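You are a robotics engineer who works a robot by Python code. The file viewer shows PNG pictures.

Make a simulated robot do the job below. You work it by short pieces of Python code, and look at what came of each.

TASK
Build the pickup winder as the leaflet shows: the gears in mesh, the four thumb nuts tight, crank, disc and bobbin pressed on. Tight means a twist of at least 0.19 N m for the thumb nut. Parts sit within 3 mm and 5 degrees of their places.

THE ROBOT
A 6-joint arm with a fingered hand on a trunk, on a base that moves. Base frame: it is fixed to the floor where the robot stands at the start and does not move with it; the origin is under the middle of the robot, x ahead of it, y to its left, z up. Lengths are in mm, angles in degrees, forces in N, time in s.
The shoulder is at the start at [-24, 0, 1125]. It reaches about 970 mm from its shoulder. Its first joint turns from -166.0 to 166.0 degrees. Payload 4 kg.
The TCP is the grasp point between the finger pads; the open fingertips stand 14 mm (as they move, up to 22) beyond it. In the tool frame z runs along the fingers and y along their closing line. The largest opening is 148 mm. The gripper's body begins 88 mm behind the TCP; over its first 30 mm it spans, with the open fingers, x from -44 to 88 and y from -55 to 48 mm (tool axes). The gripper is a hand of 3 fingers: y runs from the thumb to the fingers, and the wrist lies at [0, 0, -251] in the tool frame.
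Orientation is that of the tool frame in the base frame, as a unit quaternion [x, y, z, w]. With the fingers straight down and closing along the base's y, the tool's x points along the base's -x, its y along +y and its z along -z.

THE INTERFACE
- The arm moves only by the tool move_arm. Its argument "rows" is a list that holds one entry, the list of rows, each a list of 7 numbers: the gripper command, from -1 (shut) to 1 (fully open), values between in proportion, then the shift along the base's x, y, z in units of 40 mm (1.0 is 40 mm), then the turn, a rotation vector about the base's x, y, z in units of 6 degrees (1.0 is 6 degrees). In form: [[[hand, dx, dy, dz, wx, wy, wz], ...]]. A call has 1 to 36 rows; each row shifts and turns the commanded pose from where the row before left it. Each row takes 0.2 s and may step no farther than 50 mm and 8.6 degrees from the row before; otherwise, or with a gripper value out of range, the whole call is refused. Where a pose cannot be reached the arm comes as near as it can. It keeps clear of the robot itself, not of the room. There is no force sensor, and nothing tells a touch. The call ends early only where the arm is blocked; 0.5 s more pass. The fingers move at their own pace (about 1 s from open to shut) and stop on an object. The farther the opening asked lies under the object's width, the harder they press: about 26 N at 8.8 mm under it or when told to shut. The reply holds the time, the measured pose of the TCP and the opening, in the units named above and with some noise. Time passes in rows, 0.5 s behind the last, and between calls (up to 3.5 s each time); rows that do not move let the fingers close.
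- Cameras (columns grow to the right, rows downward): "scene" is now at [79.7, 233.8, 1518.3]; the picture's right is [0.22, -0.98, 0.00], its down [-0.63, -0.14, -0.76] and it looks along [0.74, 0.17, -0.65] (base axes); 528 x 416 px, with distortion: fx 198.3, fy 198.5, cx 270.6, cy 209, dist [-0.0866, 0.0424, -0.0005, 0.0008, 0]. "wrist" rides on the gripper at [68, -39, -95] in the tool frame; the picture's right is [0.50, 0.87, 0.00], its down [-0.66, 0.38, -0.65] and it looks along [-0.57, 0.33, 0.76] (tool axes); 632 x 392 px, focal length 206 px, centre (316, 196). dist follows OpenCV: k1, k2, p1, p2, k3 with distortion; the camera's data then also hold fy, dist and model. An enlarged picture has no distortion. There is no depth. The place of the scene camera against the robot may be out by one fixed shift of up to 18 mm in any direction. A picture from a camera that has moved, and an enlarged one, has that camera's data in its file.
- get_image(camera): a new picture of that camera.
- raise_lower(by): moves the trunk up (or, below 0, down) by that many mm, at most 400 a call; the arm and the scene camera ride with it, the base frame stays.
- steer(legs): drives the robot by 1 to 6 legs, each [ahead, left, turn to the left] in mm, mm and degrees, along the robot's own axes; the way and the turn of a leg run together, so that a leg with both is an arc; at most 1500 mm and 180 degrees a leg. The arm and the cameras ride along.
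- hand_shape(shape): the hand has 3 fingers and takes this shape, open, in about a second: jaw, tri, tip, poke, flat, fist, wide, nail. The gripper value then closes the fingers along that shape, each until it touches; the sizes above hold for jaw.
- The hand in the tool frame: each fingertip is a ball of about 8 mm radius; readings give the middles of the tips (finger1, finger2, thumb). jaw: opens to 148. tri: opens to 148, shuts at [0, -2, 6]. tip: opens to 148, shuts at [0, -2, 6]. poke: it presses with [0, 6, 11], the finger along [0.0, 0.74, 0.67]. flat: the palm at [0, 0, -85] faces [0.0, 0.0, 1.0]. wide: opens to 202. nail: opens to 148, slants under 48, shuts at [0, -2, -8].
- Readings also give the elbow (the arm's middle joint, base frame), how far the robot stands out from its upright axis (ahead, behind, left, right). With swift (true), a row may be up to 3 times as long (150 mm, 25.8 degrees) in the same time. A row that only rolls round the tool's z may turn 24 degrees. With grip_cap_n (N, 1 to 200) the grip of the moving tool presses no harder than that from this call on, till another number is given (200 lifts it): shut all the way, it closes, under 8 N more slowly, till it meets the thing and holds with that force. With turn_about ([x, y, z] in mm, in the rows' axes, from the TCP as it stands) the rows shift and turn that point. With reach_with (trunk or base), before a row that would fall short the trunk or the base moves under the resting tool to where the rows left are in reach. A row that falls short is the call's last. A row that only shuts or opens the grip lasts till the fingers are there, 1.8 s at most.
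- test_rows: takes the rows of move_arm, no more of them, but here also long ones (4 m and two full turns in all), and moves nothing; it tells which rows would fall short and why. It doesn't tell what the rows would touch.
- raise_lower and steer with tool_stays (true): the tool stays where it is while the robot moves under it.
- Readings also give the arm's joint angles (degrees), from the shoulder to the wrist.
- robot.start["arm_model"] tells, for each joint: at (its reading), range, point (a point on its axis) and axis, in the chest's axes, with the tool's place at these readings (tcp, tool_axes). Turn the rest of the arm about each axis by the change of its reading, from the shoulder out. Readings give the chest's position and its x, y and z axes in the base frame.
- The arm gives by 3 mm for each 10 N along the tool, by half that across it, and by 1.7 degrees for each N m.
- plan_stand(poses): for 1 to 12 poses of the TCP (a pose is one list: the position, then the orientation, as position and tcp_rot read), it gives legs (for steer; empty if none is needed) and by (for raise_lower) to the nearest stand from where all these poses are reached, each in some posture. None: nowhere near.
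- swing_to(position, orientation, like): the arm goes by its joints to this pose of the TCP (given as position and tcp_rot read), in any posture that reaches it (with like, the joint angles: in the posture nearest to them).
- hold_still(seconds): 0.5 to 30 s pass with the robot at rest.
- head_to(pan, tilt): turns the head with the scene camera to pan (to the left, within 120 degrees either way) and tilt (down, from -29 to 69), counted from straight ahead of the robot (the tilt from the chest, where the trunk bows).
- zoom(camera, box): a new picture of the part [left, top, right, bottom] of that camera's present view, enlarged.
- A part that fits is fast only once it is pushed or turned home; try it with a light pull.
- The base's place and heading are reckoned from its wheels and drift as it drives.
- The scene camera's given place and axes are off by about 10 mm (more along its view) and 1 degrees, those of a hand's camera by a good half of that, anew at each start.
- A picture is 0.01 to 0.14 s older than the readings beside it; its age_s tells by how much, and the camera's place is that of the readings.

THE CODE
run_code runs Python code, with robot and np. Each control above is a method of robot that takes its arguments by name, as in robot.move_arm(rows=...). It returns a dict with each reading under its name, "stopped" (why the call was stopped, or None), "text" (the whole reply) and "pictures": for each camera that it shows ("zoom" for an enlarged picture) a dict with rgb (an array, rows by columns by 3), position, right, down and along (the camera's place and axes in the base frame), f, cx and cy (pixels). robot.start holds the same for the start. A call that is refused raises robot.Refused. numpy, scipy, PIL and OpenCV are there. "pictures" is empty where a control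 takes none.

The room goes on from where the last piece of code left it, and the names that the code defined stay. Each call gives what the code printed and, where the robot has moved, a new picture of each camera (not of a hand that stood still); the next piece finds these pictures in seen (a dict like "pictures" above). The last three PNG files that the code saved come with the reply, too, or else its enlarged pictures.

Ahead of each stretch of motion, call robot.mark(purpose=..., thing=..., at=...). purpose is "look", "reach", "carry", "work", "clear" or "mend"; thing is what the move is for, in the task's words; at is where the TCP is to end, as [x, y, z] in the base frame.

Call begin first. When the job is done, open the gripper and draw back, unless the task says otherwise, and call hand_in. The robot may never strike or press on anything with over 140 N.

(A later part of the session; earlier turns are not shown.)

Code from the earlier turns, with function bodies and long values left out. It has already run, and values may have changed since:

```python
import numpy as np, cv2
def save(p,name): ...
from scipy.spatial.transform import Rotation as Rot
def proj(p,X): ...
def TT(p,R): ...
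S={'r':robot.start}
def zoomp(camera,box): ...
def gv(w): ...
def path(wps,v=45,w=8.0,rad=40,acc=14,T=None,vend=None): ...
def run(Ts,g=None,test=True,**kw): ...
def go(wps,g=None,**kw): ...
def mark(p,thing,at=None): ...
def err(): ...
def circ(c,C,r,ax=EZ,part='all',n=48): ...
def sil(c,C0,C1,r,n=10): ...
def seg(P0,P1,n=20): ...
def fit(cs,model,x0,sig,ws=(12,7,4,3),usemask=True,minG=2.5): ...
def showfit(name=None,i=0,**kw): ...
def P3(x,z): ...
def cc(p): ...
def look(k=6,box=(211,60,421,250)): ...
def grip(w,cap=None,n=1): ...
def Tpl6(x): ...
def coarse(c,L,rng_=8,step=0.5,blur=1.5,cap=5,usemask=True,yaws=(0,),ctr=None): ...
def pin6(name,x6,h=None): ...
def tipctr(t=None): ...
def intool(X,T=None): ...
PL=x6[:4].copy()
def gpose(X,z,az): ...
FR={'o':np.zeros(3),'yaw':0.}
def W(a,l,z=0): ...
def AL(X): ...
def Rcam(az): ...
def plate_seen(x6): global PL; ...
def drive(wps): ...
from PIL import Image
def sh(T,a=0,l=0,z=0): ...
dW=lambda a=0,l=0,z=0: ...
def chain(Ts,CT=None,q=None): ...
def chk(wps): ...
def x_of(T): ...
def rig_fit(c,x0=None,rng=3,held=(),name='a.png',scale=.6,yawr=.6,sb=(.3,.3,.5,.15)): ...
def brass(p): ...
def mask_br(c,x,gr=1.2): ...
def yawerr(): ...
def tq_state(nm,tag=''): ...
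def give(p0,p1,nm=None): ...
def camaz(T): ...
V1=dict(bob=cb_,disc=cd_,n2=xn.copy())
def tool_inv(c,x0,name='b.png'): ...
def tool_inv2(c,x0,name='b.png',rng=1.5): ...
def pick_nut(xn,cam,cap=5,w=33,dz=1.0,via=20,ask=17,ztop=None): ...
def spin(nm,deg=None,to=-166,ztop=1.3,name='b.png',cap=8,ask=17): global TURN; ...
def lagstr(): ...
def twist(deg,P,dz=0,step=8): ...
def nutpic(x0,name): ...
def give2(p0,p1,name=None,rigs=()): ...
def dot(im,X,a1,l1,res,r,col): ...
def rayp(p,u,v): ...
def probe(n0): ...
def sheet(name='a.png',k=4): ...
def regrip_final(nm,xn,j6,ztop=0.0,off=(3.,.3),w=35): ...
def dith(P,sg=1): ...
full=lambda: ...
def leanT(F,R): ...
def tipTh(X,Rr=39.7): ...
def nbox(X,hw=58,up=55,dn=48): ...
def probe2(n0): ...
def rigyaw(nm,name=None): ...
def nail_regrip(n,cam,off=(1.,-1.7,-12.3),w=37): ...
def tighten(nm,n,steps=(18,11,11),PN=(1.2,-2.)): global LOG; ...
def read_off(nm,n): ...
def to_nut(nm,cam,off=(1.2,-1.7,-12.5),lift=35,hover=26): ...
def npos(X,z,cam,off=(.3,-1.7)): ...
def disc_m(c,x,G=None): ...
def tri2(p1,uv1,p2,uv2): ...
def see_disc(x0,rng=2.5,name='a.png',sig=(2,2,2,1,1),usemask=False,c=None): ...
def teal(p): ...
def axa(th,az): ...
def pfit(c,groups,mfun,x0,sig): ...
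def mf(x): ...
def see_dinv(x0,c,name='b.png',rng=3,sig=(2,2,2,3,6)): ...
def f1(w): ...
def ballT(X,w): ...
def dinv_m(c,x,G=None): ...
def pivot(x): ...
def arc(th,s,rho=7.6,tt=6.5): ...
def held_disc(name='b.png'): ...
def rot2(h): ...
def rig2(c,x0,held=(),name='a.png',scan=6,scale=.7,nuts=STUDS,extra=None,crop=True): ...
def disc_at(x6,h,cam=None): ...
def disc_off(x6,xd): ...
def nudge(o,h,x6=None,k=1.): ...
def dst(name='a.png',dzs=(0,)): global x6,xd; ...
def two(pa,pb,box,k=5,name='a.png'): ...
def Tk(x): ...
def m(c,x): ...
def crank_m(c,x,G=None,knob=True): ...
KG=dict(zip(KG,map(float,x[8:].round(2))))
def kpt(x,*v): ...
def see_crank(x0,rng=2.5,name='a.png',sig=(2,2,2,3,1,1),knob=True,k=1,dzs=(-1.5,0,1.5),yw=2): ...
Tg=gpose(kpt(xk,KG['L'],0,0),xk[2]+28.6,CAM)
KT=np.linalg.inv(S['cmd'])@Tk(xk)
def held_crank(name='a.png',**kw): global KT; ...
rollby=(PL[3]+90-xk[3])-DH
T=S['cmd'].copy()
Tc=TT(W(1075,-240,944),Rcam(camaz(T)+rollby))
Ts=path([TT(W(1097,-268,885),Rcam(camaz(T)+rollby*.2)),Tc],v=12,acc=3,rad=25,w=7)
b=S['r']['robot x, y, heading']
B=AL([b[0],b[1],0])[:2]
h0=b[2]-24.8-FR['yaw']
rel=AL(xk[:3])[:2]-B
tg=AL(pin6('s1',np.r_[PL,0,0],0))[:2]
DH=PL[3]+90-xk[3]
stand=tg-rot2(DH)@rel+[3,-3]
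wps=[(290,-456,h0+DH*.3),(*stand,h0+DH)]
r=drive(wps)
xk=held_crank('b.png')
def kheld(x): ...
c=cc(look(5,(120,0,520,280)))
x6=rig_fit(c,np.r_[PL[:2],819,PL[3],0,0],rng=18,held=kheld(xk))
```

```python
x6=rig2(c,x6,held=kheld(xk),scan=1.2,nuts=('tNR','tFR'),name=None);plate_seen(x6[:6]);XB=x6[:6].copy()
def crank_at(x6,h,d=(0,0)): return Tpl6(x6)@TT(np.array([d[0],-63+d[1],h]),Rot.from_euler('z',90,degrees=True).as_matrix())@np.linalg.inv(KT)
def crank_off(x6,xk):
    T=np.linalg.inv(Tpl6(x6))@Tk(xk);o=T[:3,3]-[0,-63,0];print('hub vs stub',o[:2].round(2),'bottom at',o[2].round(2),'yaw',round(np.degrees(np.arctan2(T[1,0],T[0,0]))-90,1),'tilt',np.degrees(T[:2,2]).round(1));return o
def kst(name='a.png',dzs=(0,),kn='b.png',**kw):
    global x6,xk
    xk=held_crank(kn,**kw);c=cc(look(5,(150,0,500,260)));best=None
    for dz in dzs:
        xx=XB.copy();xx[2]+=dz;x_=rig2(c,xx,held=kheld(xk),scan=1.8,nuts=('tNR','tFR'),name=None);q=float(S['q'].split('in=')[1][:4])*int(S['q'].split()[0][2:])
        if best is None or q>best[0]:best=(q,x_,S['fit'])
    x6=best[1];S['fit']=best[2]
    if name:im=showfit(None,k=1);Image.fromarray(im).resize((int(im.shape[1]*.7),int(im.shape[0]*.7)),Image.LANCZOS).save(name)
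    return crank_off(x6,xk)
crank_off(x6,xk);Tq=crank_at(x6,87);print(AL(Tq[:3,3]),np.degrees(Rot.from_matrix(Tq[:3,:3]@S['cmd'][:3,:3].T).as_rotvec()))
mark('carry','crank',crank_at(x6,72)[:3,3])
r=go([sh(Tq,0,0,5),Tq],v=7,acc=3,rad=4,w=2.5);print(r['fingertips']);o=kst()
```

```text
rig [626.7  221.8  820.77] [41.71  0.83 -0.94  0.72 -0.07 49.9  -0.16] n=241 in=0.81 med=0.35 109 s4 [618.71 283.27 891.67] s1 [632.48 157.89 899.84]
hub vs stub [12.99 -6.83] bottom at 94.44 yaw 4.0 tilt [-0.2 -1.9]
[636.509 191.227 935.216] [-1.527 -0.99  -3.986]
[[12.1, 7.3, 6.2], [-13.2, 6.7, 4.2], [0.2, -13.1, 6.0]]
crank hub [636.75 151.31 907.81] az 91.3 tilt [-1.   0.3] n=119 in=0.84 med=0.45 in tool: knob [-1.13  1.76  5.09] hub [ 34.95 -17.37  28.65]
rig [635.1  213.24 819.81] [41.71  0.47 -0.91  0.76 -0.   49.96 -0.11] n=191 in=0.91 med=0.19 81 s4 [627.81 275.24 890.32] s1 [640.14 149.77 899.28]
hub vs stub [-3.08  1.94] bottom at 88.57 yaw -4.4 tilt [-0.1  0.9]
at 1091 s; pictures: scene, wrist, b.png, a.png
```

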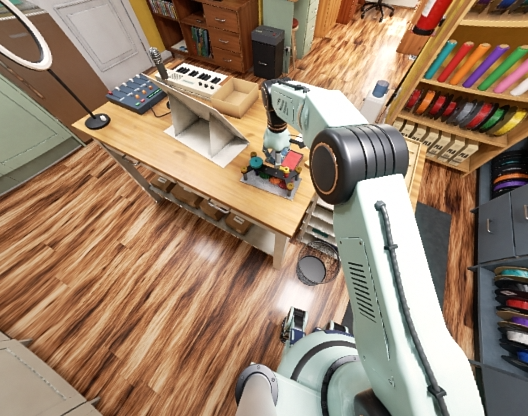

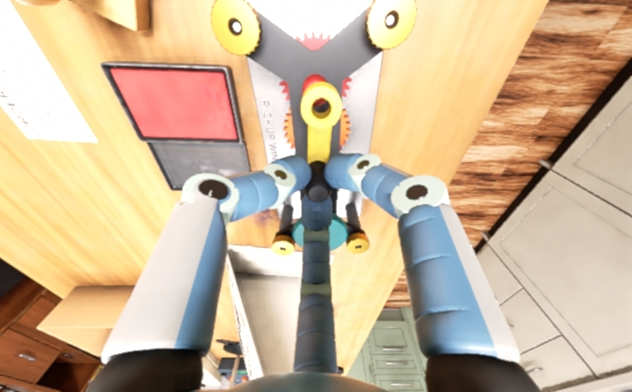

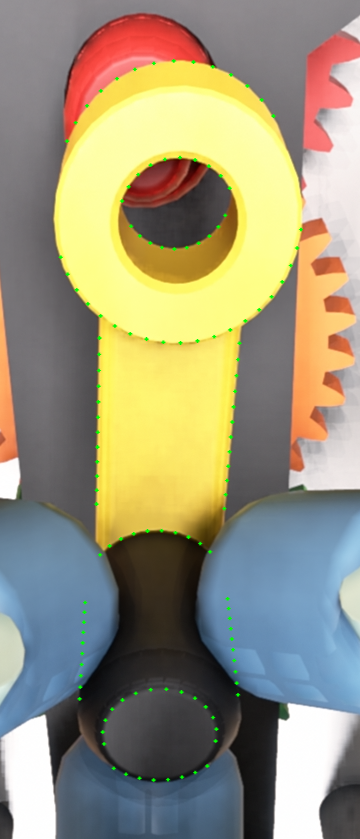

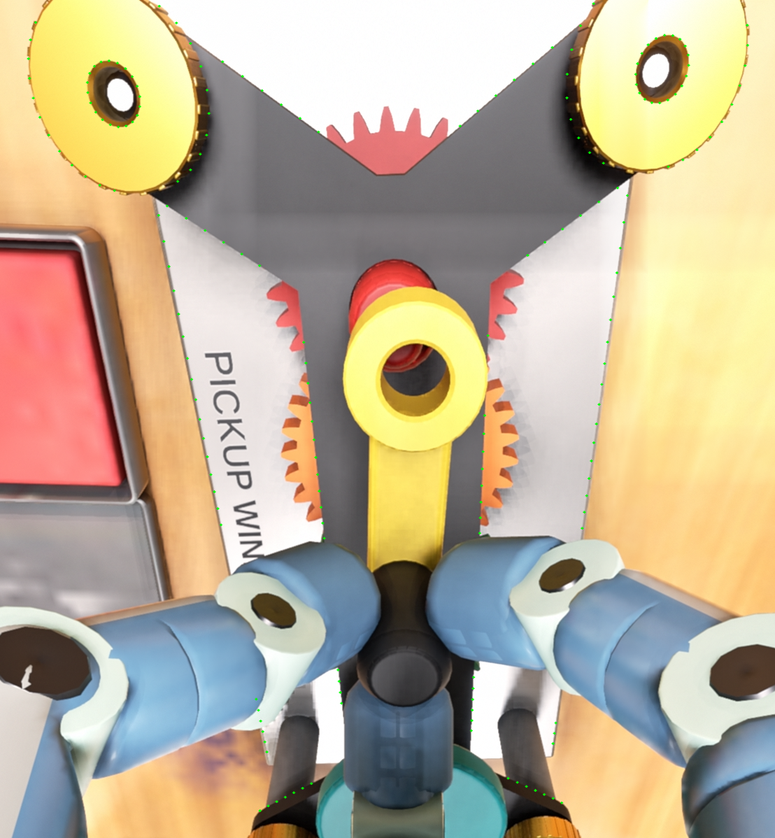

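```python
XB=x6[:6].copy()
r=go([nudge(o,85.3)],v=2.5,acc=2);print(r['fingertips']);o=kst(None,kn='b.png')
```

```text
[[12.1, 7.3, 6.2], [-13.2, 6.7, 4.2], [0.2, -13.1, 6.0]]
crank hub [639.83 149.71 904.63] az 91.0 tilt [-1.   0.3] n=119 in=0.82 med=0.47 in tool: knob [-1.14  1.76  5.05] hub [ 35.05 -17.17  28.61]
rig [635.32 214.2  820.64] [41.69  0.49 -0.97  0.77 -0.01 49.99 -0.12] n=196 in=0.87 med=0.21 86 s4 [627.98 276.17 891.16] s1 [640.27 150.69 900.09]
hub vs stub [-0.45 -0.89] bottom at 84.55 yaw -4.6 tilt [0.  0.9]
at 1092 s; pictures: scene, wrist, b.png
```

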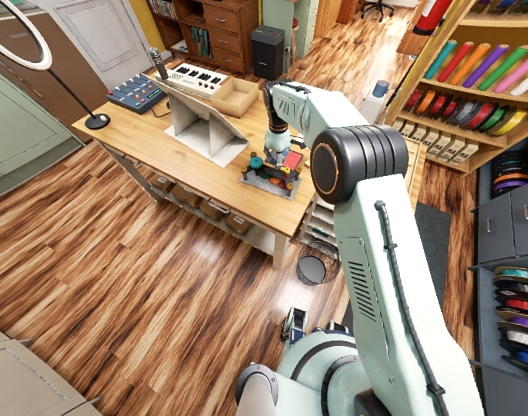

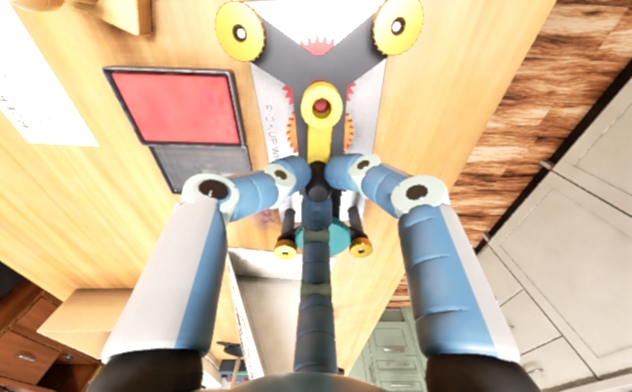

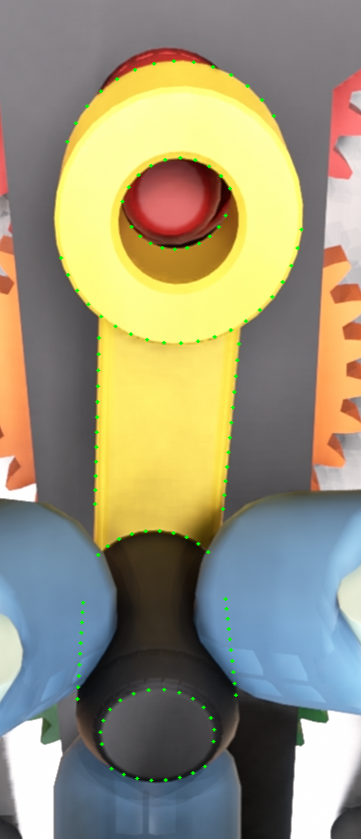

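```python
XB=x6[:6].copy();o2=np.array([-.55,-.6,o[2]]);Ta=nudge(o2,84.2)
r=run([Ta]+path([nudge(o2,79)],v=1.6,acc=2,T=Ta));print(r['fingertips']);o=kst(None,kn='b.png')
```

```text
[[12.1, 7.3, 6.2], [-13.2, 6.7, 4.2], [0.2, -13.1, 6.0]]
crank hub [640.41 150.42 899.11] az 91.0 tilt [-1.   0.4] n=119 in=0.77 med=0.48 in tool: knob [-1.15  1.77  5.04] hub [ 35.05 -17.16  28.58]
rig [635.4  214.13 820.35] [41.69  0.49 -0.95  0.77 -0.01 50.01 -0.12] n=194 in=0.87 med=0.20 85 s4 [628.1  276.11 890.87] s1 [640.37 150.63 899.8 ]
hub vs stub [ 0.01 -0.21] bottom at 79.31 yaw -4.6 tilt [-0.   0.9]
at 1093 s; pictures: scene, wrist, b.png
```

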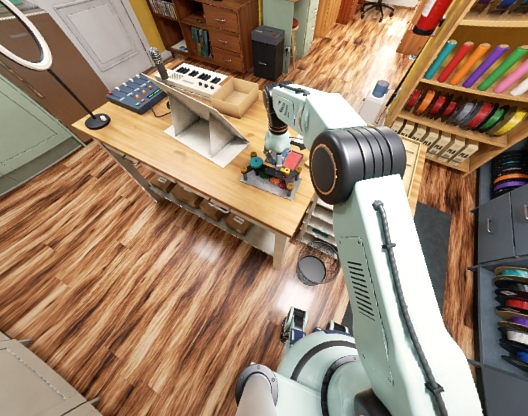

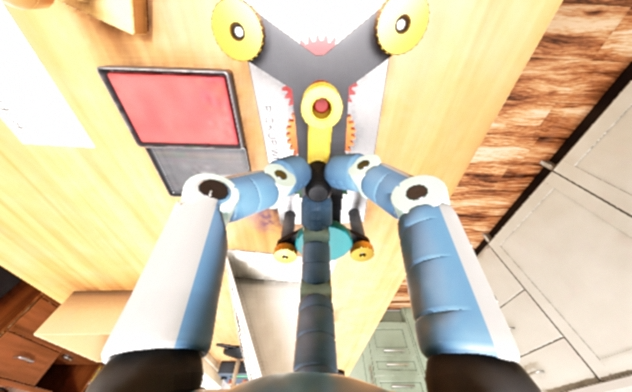

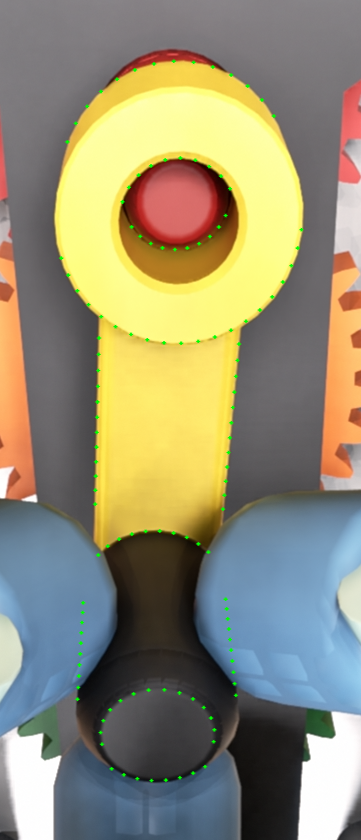

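```python
XB=x6[:6].copy();Tq=crank_at(x6,72.2,d=(0,-.1));print(AL(Tq[:3,3]),AL(S['cmd'][:3,3]))
r=go([Tq],v=1.7,acc=2,w=1.);print(r['fingertips']);o=kst(None,kn='b.png');err()
```

```text
[637.308 189.984 919.92 ] [640.395 190.339 926.445]
[[12.1, 7.3, 6.2], [-13.3, 7.6, 5.0], [0.2, -13.1, 6.0]]
crank hub [641.53 150.98 891.31] az 96.6 tilt [-2.2 -1.1] n=111 in=0.78 med=0.51 in tool: knob [-1.1   1.86  5.29] hub [ 34.32 -17.98  29.26]
rig [634.89 214.36 819.95] [41.86  0.87 -0.58  0.75  0.05 49.99 -0.08] n=203 in=0.91 med=0.16 82 s4 [627.89 275.9  890.89] s1 [640.61 150.41 898.98]
hub vs stub [0.89 0.35] bottom at 72.31 yaw 0.8 tilt [-1.6 -0.3]
cam-cmd [-1.51  1.2  -5.6 ] [-0.71 -0.13 -0.17] read-cmd [-1.3  1.1 -4.6] w 11.9 q [ -35.8   53.2   54.8   -5.8   67.  -111. ] t 1094.2
at 1094 s; pictures: scene, wrist, b.png
```

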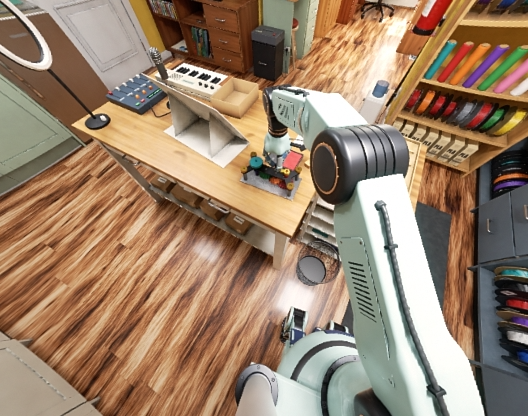

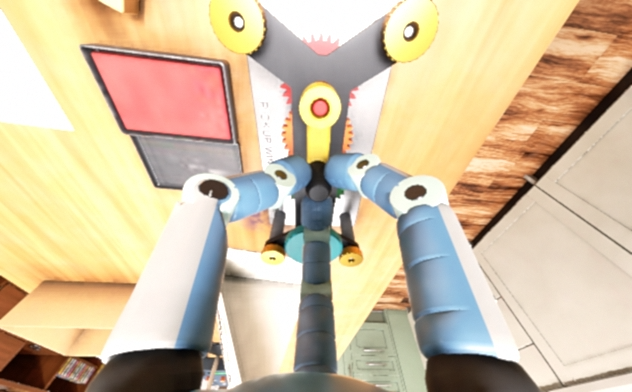

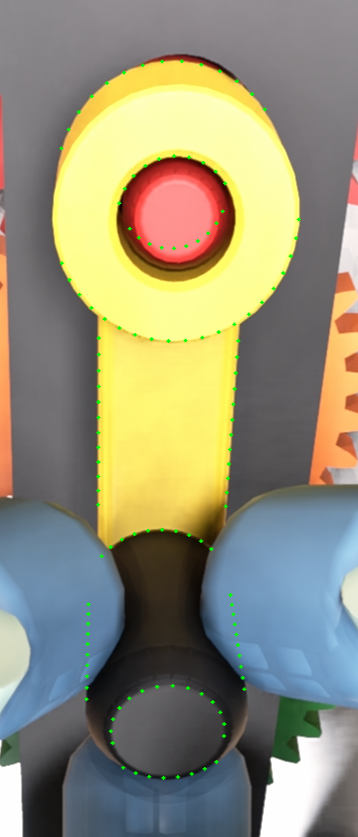

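```python
def crank_m(c,x,G=None,knob=True):
    G=KG if G is None else G;T=Tk(x);f=lambda *v:T[:3,:3]@np.array(v,float)+T[:3,3];ax=T[:3,2];H=f(0,0,G['hH']);L=G['L']
    M=[circ(c,H-ax*.4,G['rH']-.1,ax,(100,260),40),circ(c,f(0,0,.4),G['rH']-.1,ax,(-50,50),28),circ(c,H-ax*.6,G['rB'],ax,(-65,65),20),circ(c,H,G['rB']+.65,ax,(120,240),20)]
    M+=[seg(f(12,s*G['aw'],G['ha']-.6),f(L-10,s*G['aw'],G['ha']-.6),12) for s in(-1,1)]
    M+=[circ(c,f(L,0,G['ha']),G['rk'],ax,(-50,50),20)]
    if knob:M+=[sil(c,f(L,0,G['ha']+3),f(L,0,G['hk']-5),G['rk'],10),circ(c,f(L,0,G['hk']),G['rt'],ax,(-100,100),28),circ(c,f(L,0,G['hk']-G['ck']),G['rk']-.6,ax,(140,220),16)]
    return M
XB=x6[:6].copy();T=S['cmd'].copy();mark('clear','crank',sh(T,0,0,22)[:3,3])
r=run([T,T],[gv(24),gv(31)]);print(r['width'],r['fingertips']);o=kst(None,kn='b.png')
HUB=kpt(xk,0,0,KG['hH']);CAMH=(xk[3]-24.6-FR['yaw'])+120;Tg=gpose(HUB,HUB[2]+1.5,CAMH);Th=sh(Tg,0,0,16);print(CAMH,AL(Tg[:3,3]))
Ts=path([sh(T,0,0,23),TT(P3(Tg[:3,3],T[2,3]+23),Rcam(CAMH+8)),Th],v=16,acc=8,rad=5,w=8.3);print(len(Ts),[(AL(t[:3,3]).round(0).tolist(),round(camaz(t))) for t in Ts])
```

```text
31.0 [[19.5, 11.8, 6.0], [-20.2, 11.7, 6.0], [-0.1, -23.4, 6.2]]
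crank hub [640.71 150.71 892.16] az 96.2 tilt [-0.7  7.2] n=130 in=0.75 med=0.34 in tool: knob [-3.68  3.12 10.57] hub [ 34.88 -17.32  28.42]
rig [634.84 214.37 820.1 ] [41.86  0.88 -0.59  0.74  0.05 50.   -0.08] n=218 in=0.91 med=0.19 83 s4 [627.82 275.89 891.06] s1 [640.55 150.4  899.12]
hub vs stub [0.11 0.19] bottom at 73.04 yaw 0.4 tilt [-0.2  8.1]
216.19194744704646 [640.822 151.209 903.782]
11 [([637.0, 190.0, 927.0], -81), ([637.0, 189.0, 941.0], -81), ([638.0, 185.0, 943.0], -89), ([638.0, 179.0, 943.0], -97), ([639.0, 173.0, 943.0], -105), ([639.0, 167.0, 943.0], -113), ([640.0, 162.0, 943.0], -121), ([640.0, 156.0, 943.0], -130), ([641.0, 151.0, 939.0], -137), ([641.0, 151.0, 926.0], -142), ([641.0, 151.0, 920.0], -144)]
at 1096 s; pictures: scene, wrist, b.png
```

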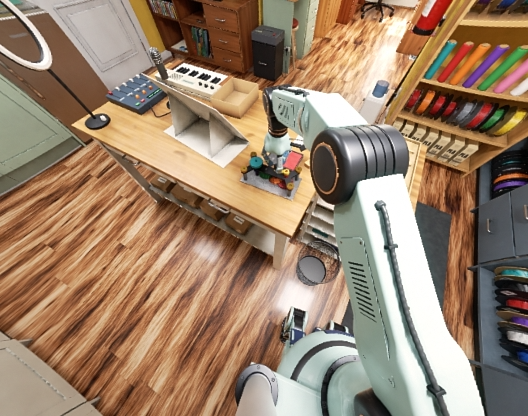

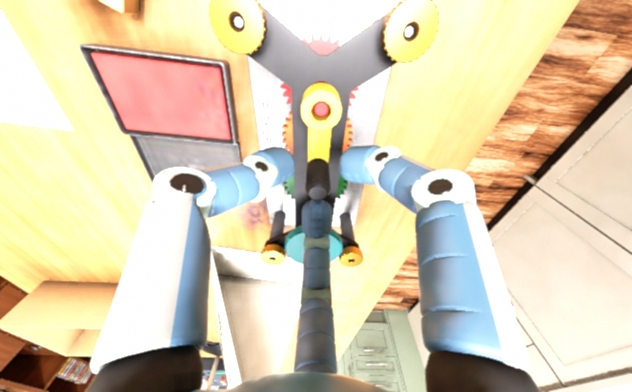

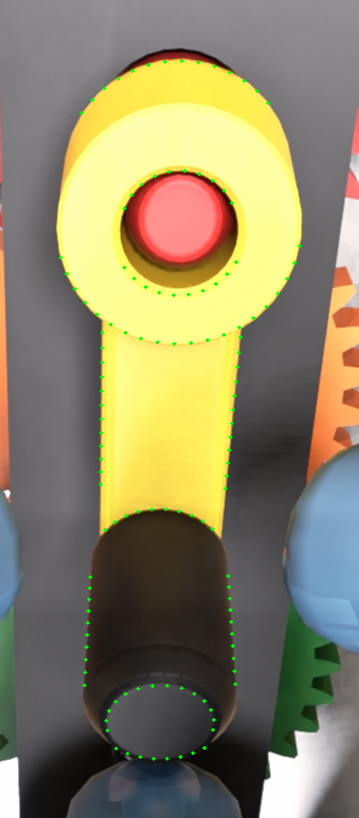

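```python
HUB=pin6('s1',x6,82.3)+dW(.1,.2);RH=Rcam(CAMH);TCk=TT(HUB-RH@np.array([0,0,13.1]),RH);mark('reach','crank',TCk[:3,3])
Ts=path([sh(T,0,0,21),TT(P3(TCk[:3,3],T[2,3]+21),Rcam(CAMH+6)),sh(TCk,0,0,4.5)],v=16,acc=8,rad=5,w=8.3)
gs=[gv(31),gv(31),gv(26),gv(18),gv(10)]+[gv(2)]*(len(Ts)-5)
r=run(Ts,gs);print(r['width'],r['fingertips'],tipctr())
c=cc(look(5,(150,0,500,280)));x6=rig2(c,XB,held=kheld(xk),scan=3,nuts=('tNR','tFR'),name='a.png',scale=.6);print(intool(pin6('s1',x6,82.3)))
save(cc(look(6,(235,90,400,240))),'b.png')
```

```text
0.3 [[7.1, 4.0, 5.6], [-6.6, 3.4, 6.5], [0.3, -6.8, 6.4]] (array([0.382, 0.689, 6.167]), np.float64(7.489646699715252))
rig [635.37 212.8  820.22] [41.58 -0.15 -1.14  0.55  0.27 50.31 -0.09] n=147 in=0.83 med=0.27 46 s4 [627.86 275.55 890.04] s1 [639.85 150.15 900.37]
[ 0.87  -0.318 16.355]
at 1098 s; pictures: scene, wrist, a.png, b.png
```

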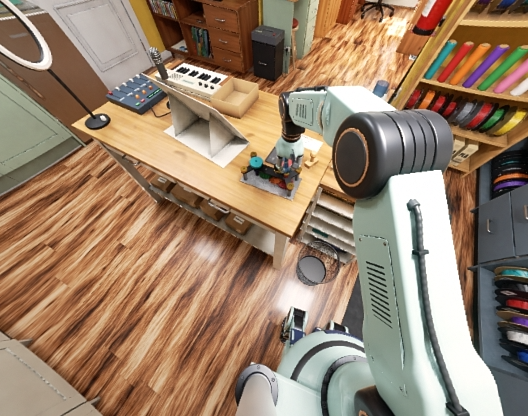

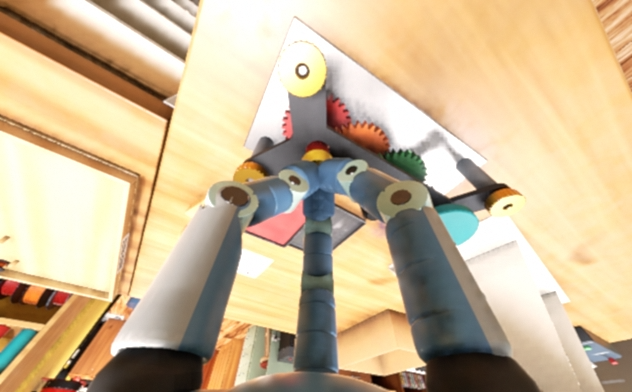

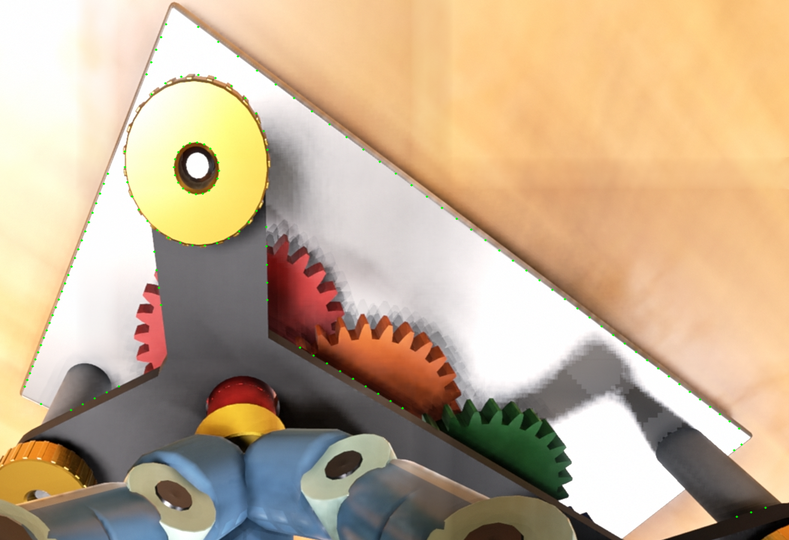

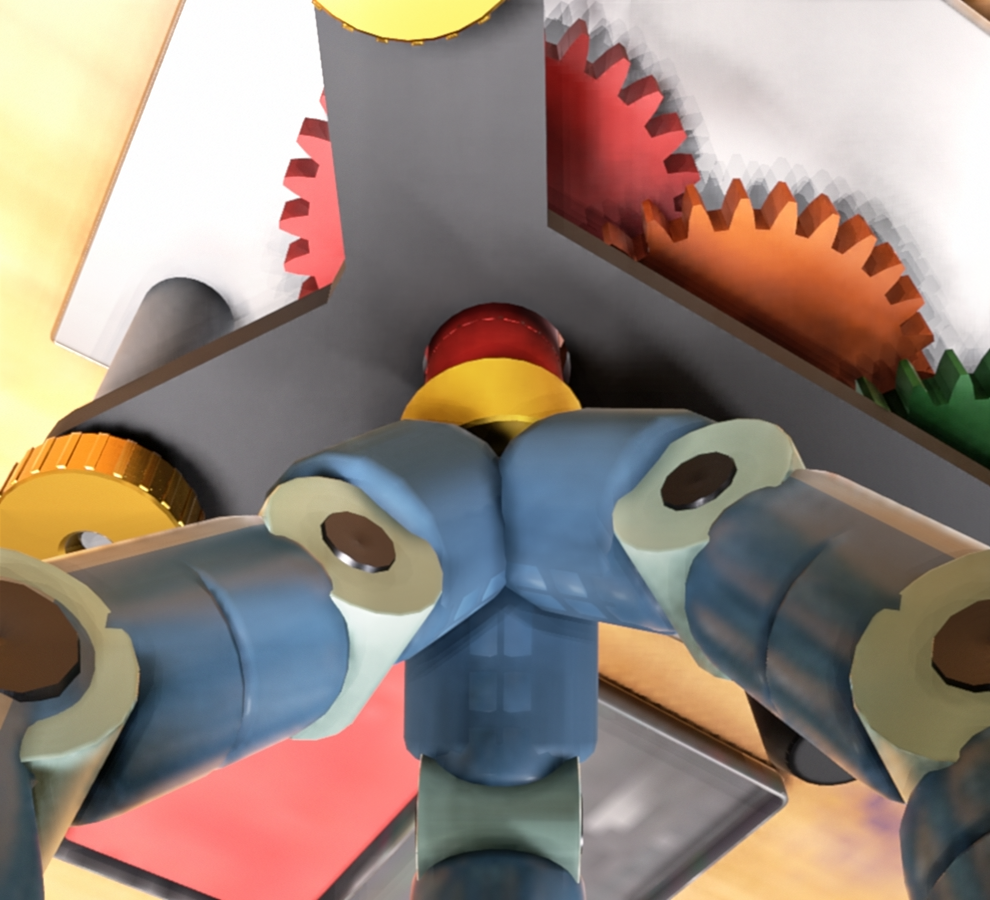

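```python
XB=x6[:6].copy();ZP0=x6[2];T=S['cmd'].copy();T[:3,3]+=T[:3,:3]@np.array([.4,-.7,0]);TCk=sh(T,0,0,-3.3)
mark('work','crank',TCk[:3,3]);r=run([sh(TCk,0,0,z) for z in (2,0,-2,-4,-6,-8,-9.5,-9.5)]);print(r['width'],r['fingertips'],r['stopped']);err()
def zfit(nuts,held,dzs,name='a.png',box=(150,0,500,280)):
    c=cc(look(5,box));best=None
    for dz in dzs:
        xx=XB.copy();xx[2]+=dz;x_=rig2(c,xx,held=held,scan=1.8,nuts=nuts,name=None);q=float(S['q'].split('in=')[1][:4])*int(S['q'].split()[0][2:])
        if best is None or q>best[0]:best=(q,x_,S['fit'])
    S['fit']=best[2]
    if name:im=showfit(None,k=1);Image.fromarray(im).resize((int(im.shape[1]*.6),int(im.shape[0]*.6)),Image.LANCZOS).save(name)
    print('push about',round((XB[2]-best[1][2])/.3,1),'N');return best[1]
x_=zfit(('tNR','tFR'),kheld(xk),(-4,-6.5,-9));save(cc(look(6,(235,90,400,240))),'b.png')
```

```text
0.3 [[7.1, 4.0, 5.6], [-6.2, 3.9, 5.5], [0.3, -6.8, 6.4]] None
cam-cmd [-0.53  1.91  4.42] [0.33 0.46 0.08] read-cmd [-0.7  1.2  3.5] w 0.3 q [-32.4  47.7  66.5  -4.4  59.  -52.4] t 1099.9
rig [634.22 212.26 809.75] [41.51 -0.41 -0.69  0.55  0.3  50.37 -0.08] n=143 in=0.87 med=0.26 46 s4 [627.32 275.38 879.3 ] s1 [639.23 150.02 890.19]
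rig [634.22 212.25 809.69] [41.51 -0.41 -0.69  0.58  0.28 50.27 -0.07] n=146 in=0.87 med=0.26 46 s4 [627.32 275.39 879.23] s1 [639.24 150.03 890.14]
rig [634.23 212.25 809.6 ] [41.51 -0.42 -0.68  0.58  0.28 50.35 -0.07] n=146 in=0.88 med=0.26 46 s4 [627.33 275.39 879.13] s1 [639.25 150.03 890.05]
push about 35.4 N
at 1100 s; pictures: scene, wrist, a.png, b.png
```

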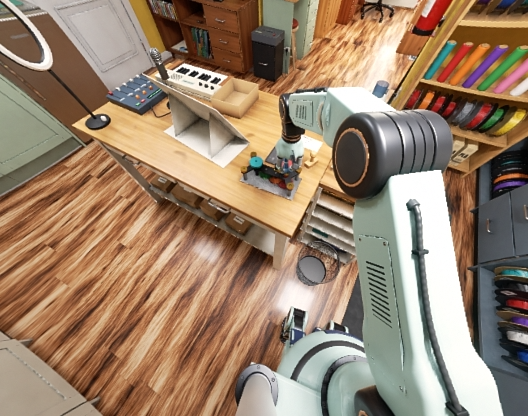

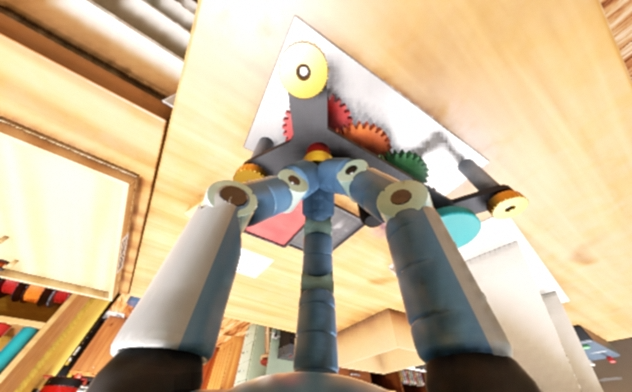

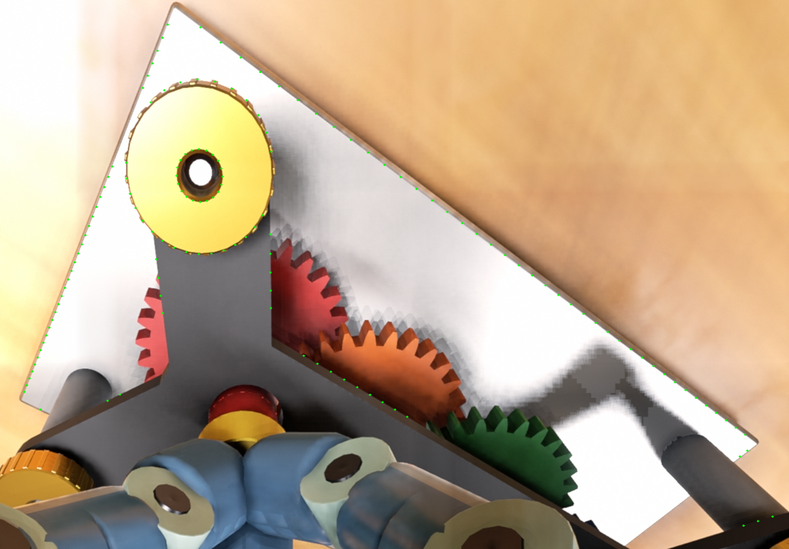

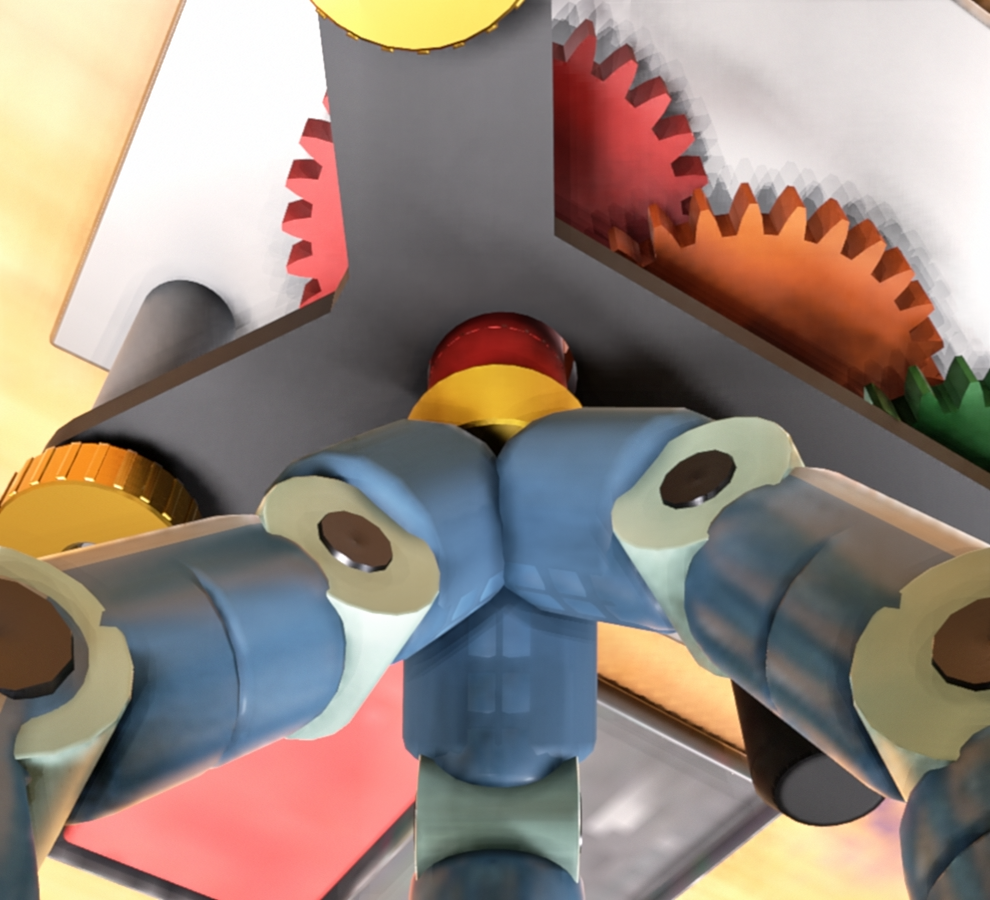

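```python
mark('clear','crank',sh(TCk,0,0,30)[:3,3])
r=run([sh(TCk,0,0,z) for z in (-6,0,8,18,27,30)],[gv(2),gv(2),gv(2),gv(16),gv(32),gv(36)]);print(r['width'])
c=cc(look(5,(150,0,560,280)));x6=rig2(c,XB,held=kheld(xk),scan=2,nuts=('tNR','tFR','tNL'),name=None)
x0=x_of(Tpl6(x6)@TT(np.array([0,-63,72.2]),Rot.from_euler('z',90,degrees=True).as_matrix()))
c=cc(look(6,(270,100,420,220)));best=None
for tl in (0,4,8):
    xx=x0+[0,0,tl*.1,0,0,tl];s,d,y_=coarse(c,crank_m(c,xx),1.5,.25,blur=1.3,yaws=np.linspace(-3,3,7),ctr=xx[:3]);print(tl,round(s,3))
    if best is None or s>best[0]:best=(s,xx+np.r_[d,y_,0,0])
xk=fit(c,crank_m,best[1],(1,1,1,3,4,4),ws=(7,5,4,3),minG=.8);print(S['q']);showfit('b.png',k=1,pad=80);o=crank_off(x6,xk)
ps=zoomp('scene',[236,140,306,200]);im=np.asarray(ps['rgb']).astype(np.uint8);Image.fromarray(im).resize((im.shape[1]*2,im.shape[0]*2),Image.LANCZOS).save('a.png')
```

```text
34.6
rig [635.76 211.93 819.73] [41.46 -0.17 -1.05  0.63  0.24 50.64 -0.13] n=191 in=0.81 med=0.35 57 s4 [628.5  274.72 889.53] s1 [640.24 149.3  899.9 ]
0 2.193
4 2.124
8 1.878
n=83 in=0.53 med=0.86
hub vs stub [-0.28  0.24] bottom at 73.17 yaw -0.9 tilt [2.7 2.9]
at 1102 s; pictures: scene, wrist, b.png, a.png
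```

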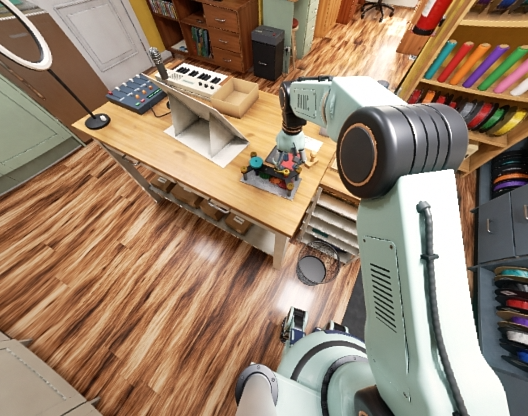

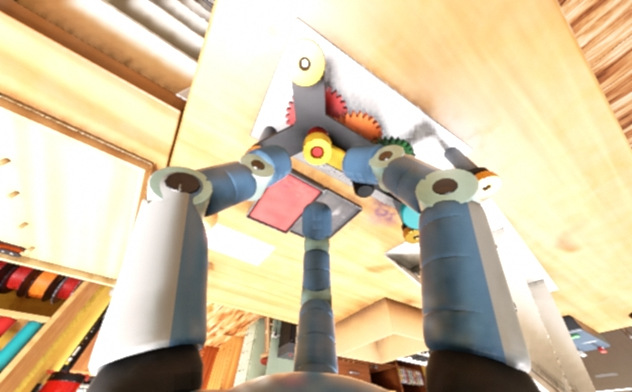

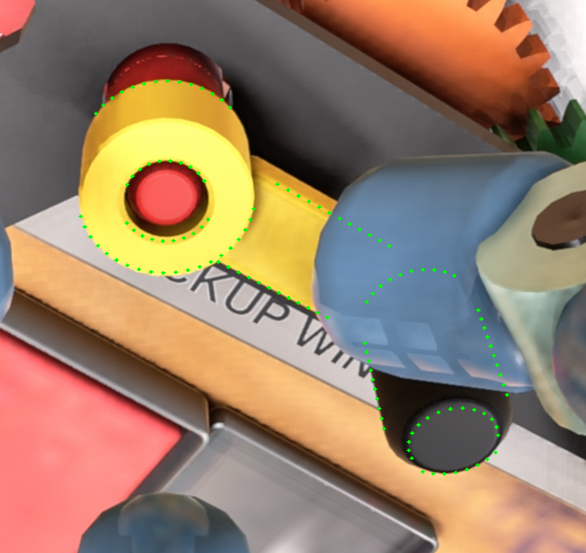

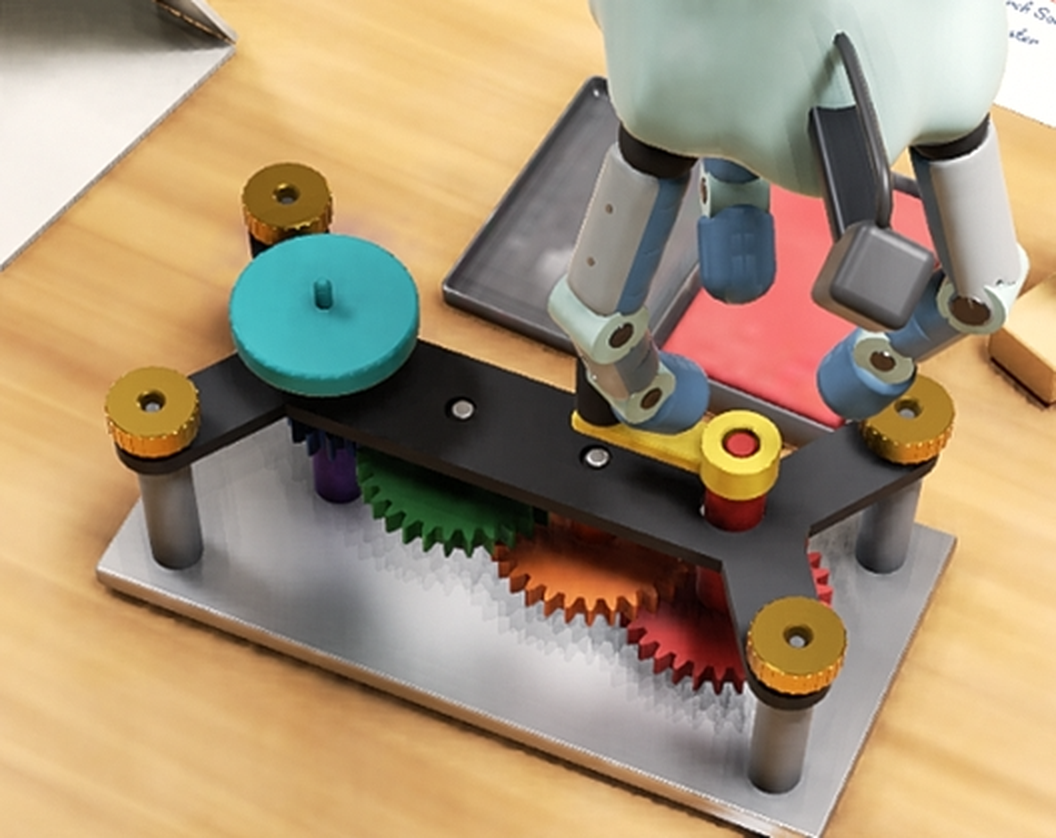

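```python
def crank_m2(c,x):
    M=crank_m(c,x);T=Tk(x);f=lambda *v:T[:3,:3]@np.array(v,float)+T[:3,3];out=M[:4]+M[7:]
    cl=(np.linalg.inv(T)@np.r_[c['position'],1])[:3]
    for s in(-1,1):
        z=.5 if cl[1]*s>KG['aw'] else KG['ha']-.5;out.append(seg(f(13,s*KG['aw'],z),f(KG['L']-10,s*KG['aw'],z),12))
    return out
xk=fit(c,crank_m2,x0+[0,0,.3,0,0,0],(1,1,1,3,4,4),ws=(10,7,5,4,3),minG=.8);print(S['q'],S['sd'].round(2));showfit('b.png',k=2,pad=40);o=crank_off(x6,xk)
save(V1['bob'],'a.png');save(V1['bob2'],'c.png')
```

```text
n=84 in=0.51 med=0.90 [0.07 0.23 0.34 0.29 0.31 0.51]
hub vs stub [-0.23  0.27] bottom at 73.09 yaw -0.9 tilt [2.7 2.9]
at 1102 s; pictures: b.png, a.png, c.png
```

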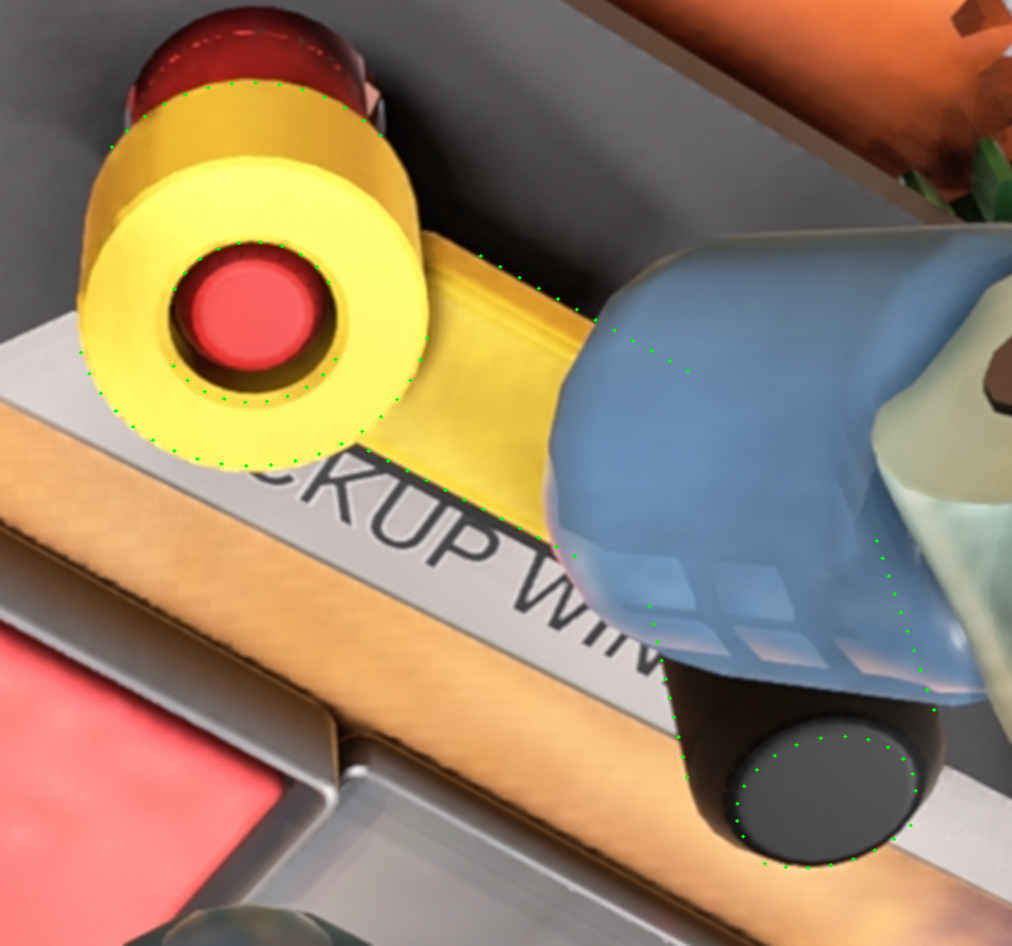

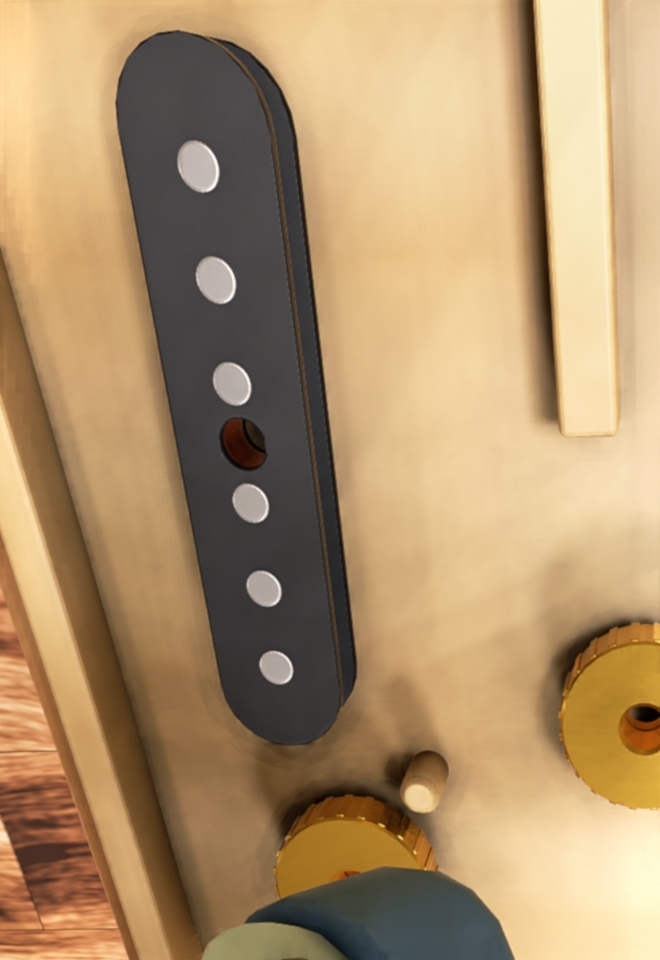

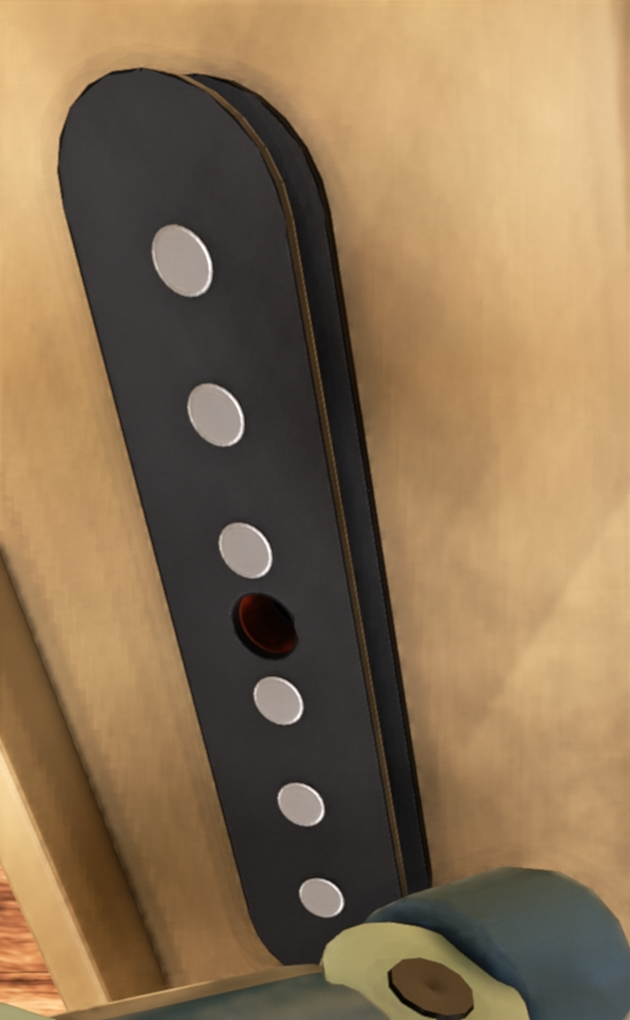

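```python
XB=x6[:6].copy();T=S['cmd'].copy();mark('reach','bobbin',W(1160,-172,828))
Tm=TT(W(618,196,953),Rcam(272));Ts=path([sh(T,0,2,10),Tm],v=20,acc=8,rad=6,w=8.4);print(len(Ts),AL(T[:3,3]))
r=run(Ts,gv(38))
TOPS=[('s4',70,81,28.),('s4',80,90,3.5)]
c=cc(look(5,(150,0,520,280)));x6=rig2(c,XB,held=kheld(xk),scan=3,nuts=('tNR','tFR'),name=None)
x0=x_of(Tpl6(x6)@TT(np.array([0,-63,72.6]),Rot.from_euler('z',90,degrees=True).as_matrix()))
p=proj(c,[kpt(x0,20,0,10)])[0];c=cc(look(6,(230,45,350,185)));best=None
for tl in (0,3,6,9):
    xx=x0+[0,0,tl*.1,0,0,tl];s,d,y_=coarse(c,crank_m2(c,xx),1.5,.25,blur=1.3,yaws=np.linspace(-3,3,7),ctr=xx[:3]);print(tl,round(s,3))
    if best is None or s>best[0]:best=(s,xx+np.r_[d,y_,0,0])
xk=fit(c,crank_m2,best[1],(1,1,1,3,4,4),ws=(7,5,4,3),minG=.8);print(S['q'],S['sd'].round(2));showfit('b.png',k=2,pad=50);o=crank_off(x6,xk)
ps=zoomp('scene',[236,140,306,200]);im=np.asarray(ps['rgb']).astype(np.uint8);Image.fromarray(im).resize((im.shape[1]*2,im.shape[0]*2),Image.LANCZOS).save('a.png')
```

```text
10 [640.311 149.823 945.72 ]
rig [636.27 213.32 821.04] [41.61  0.48 -1.1   0.74 -0.05 50.01 -0.13] n=244 in=0.82 med=0.27 111 s4 [628.86 275.3  891.56] s1 [640.95 149.8  900.49]
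0 3.105
3 2.958
6 2.958
9 2.922
n=108 in=0.77 med=0.40 [0.07 0.07 0.23 0.1  0.14 0.44]
hub vs stub [0.25 0.72] bottom at 70.56 yaw -0.2 tilt [0.7 1.4]
at 1104 s; pictures: scene, wrist, b.png, a.png
```

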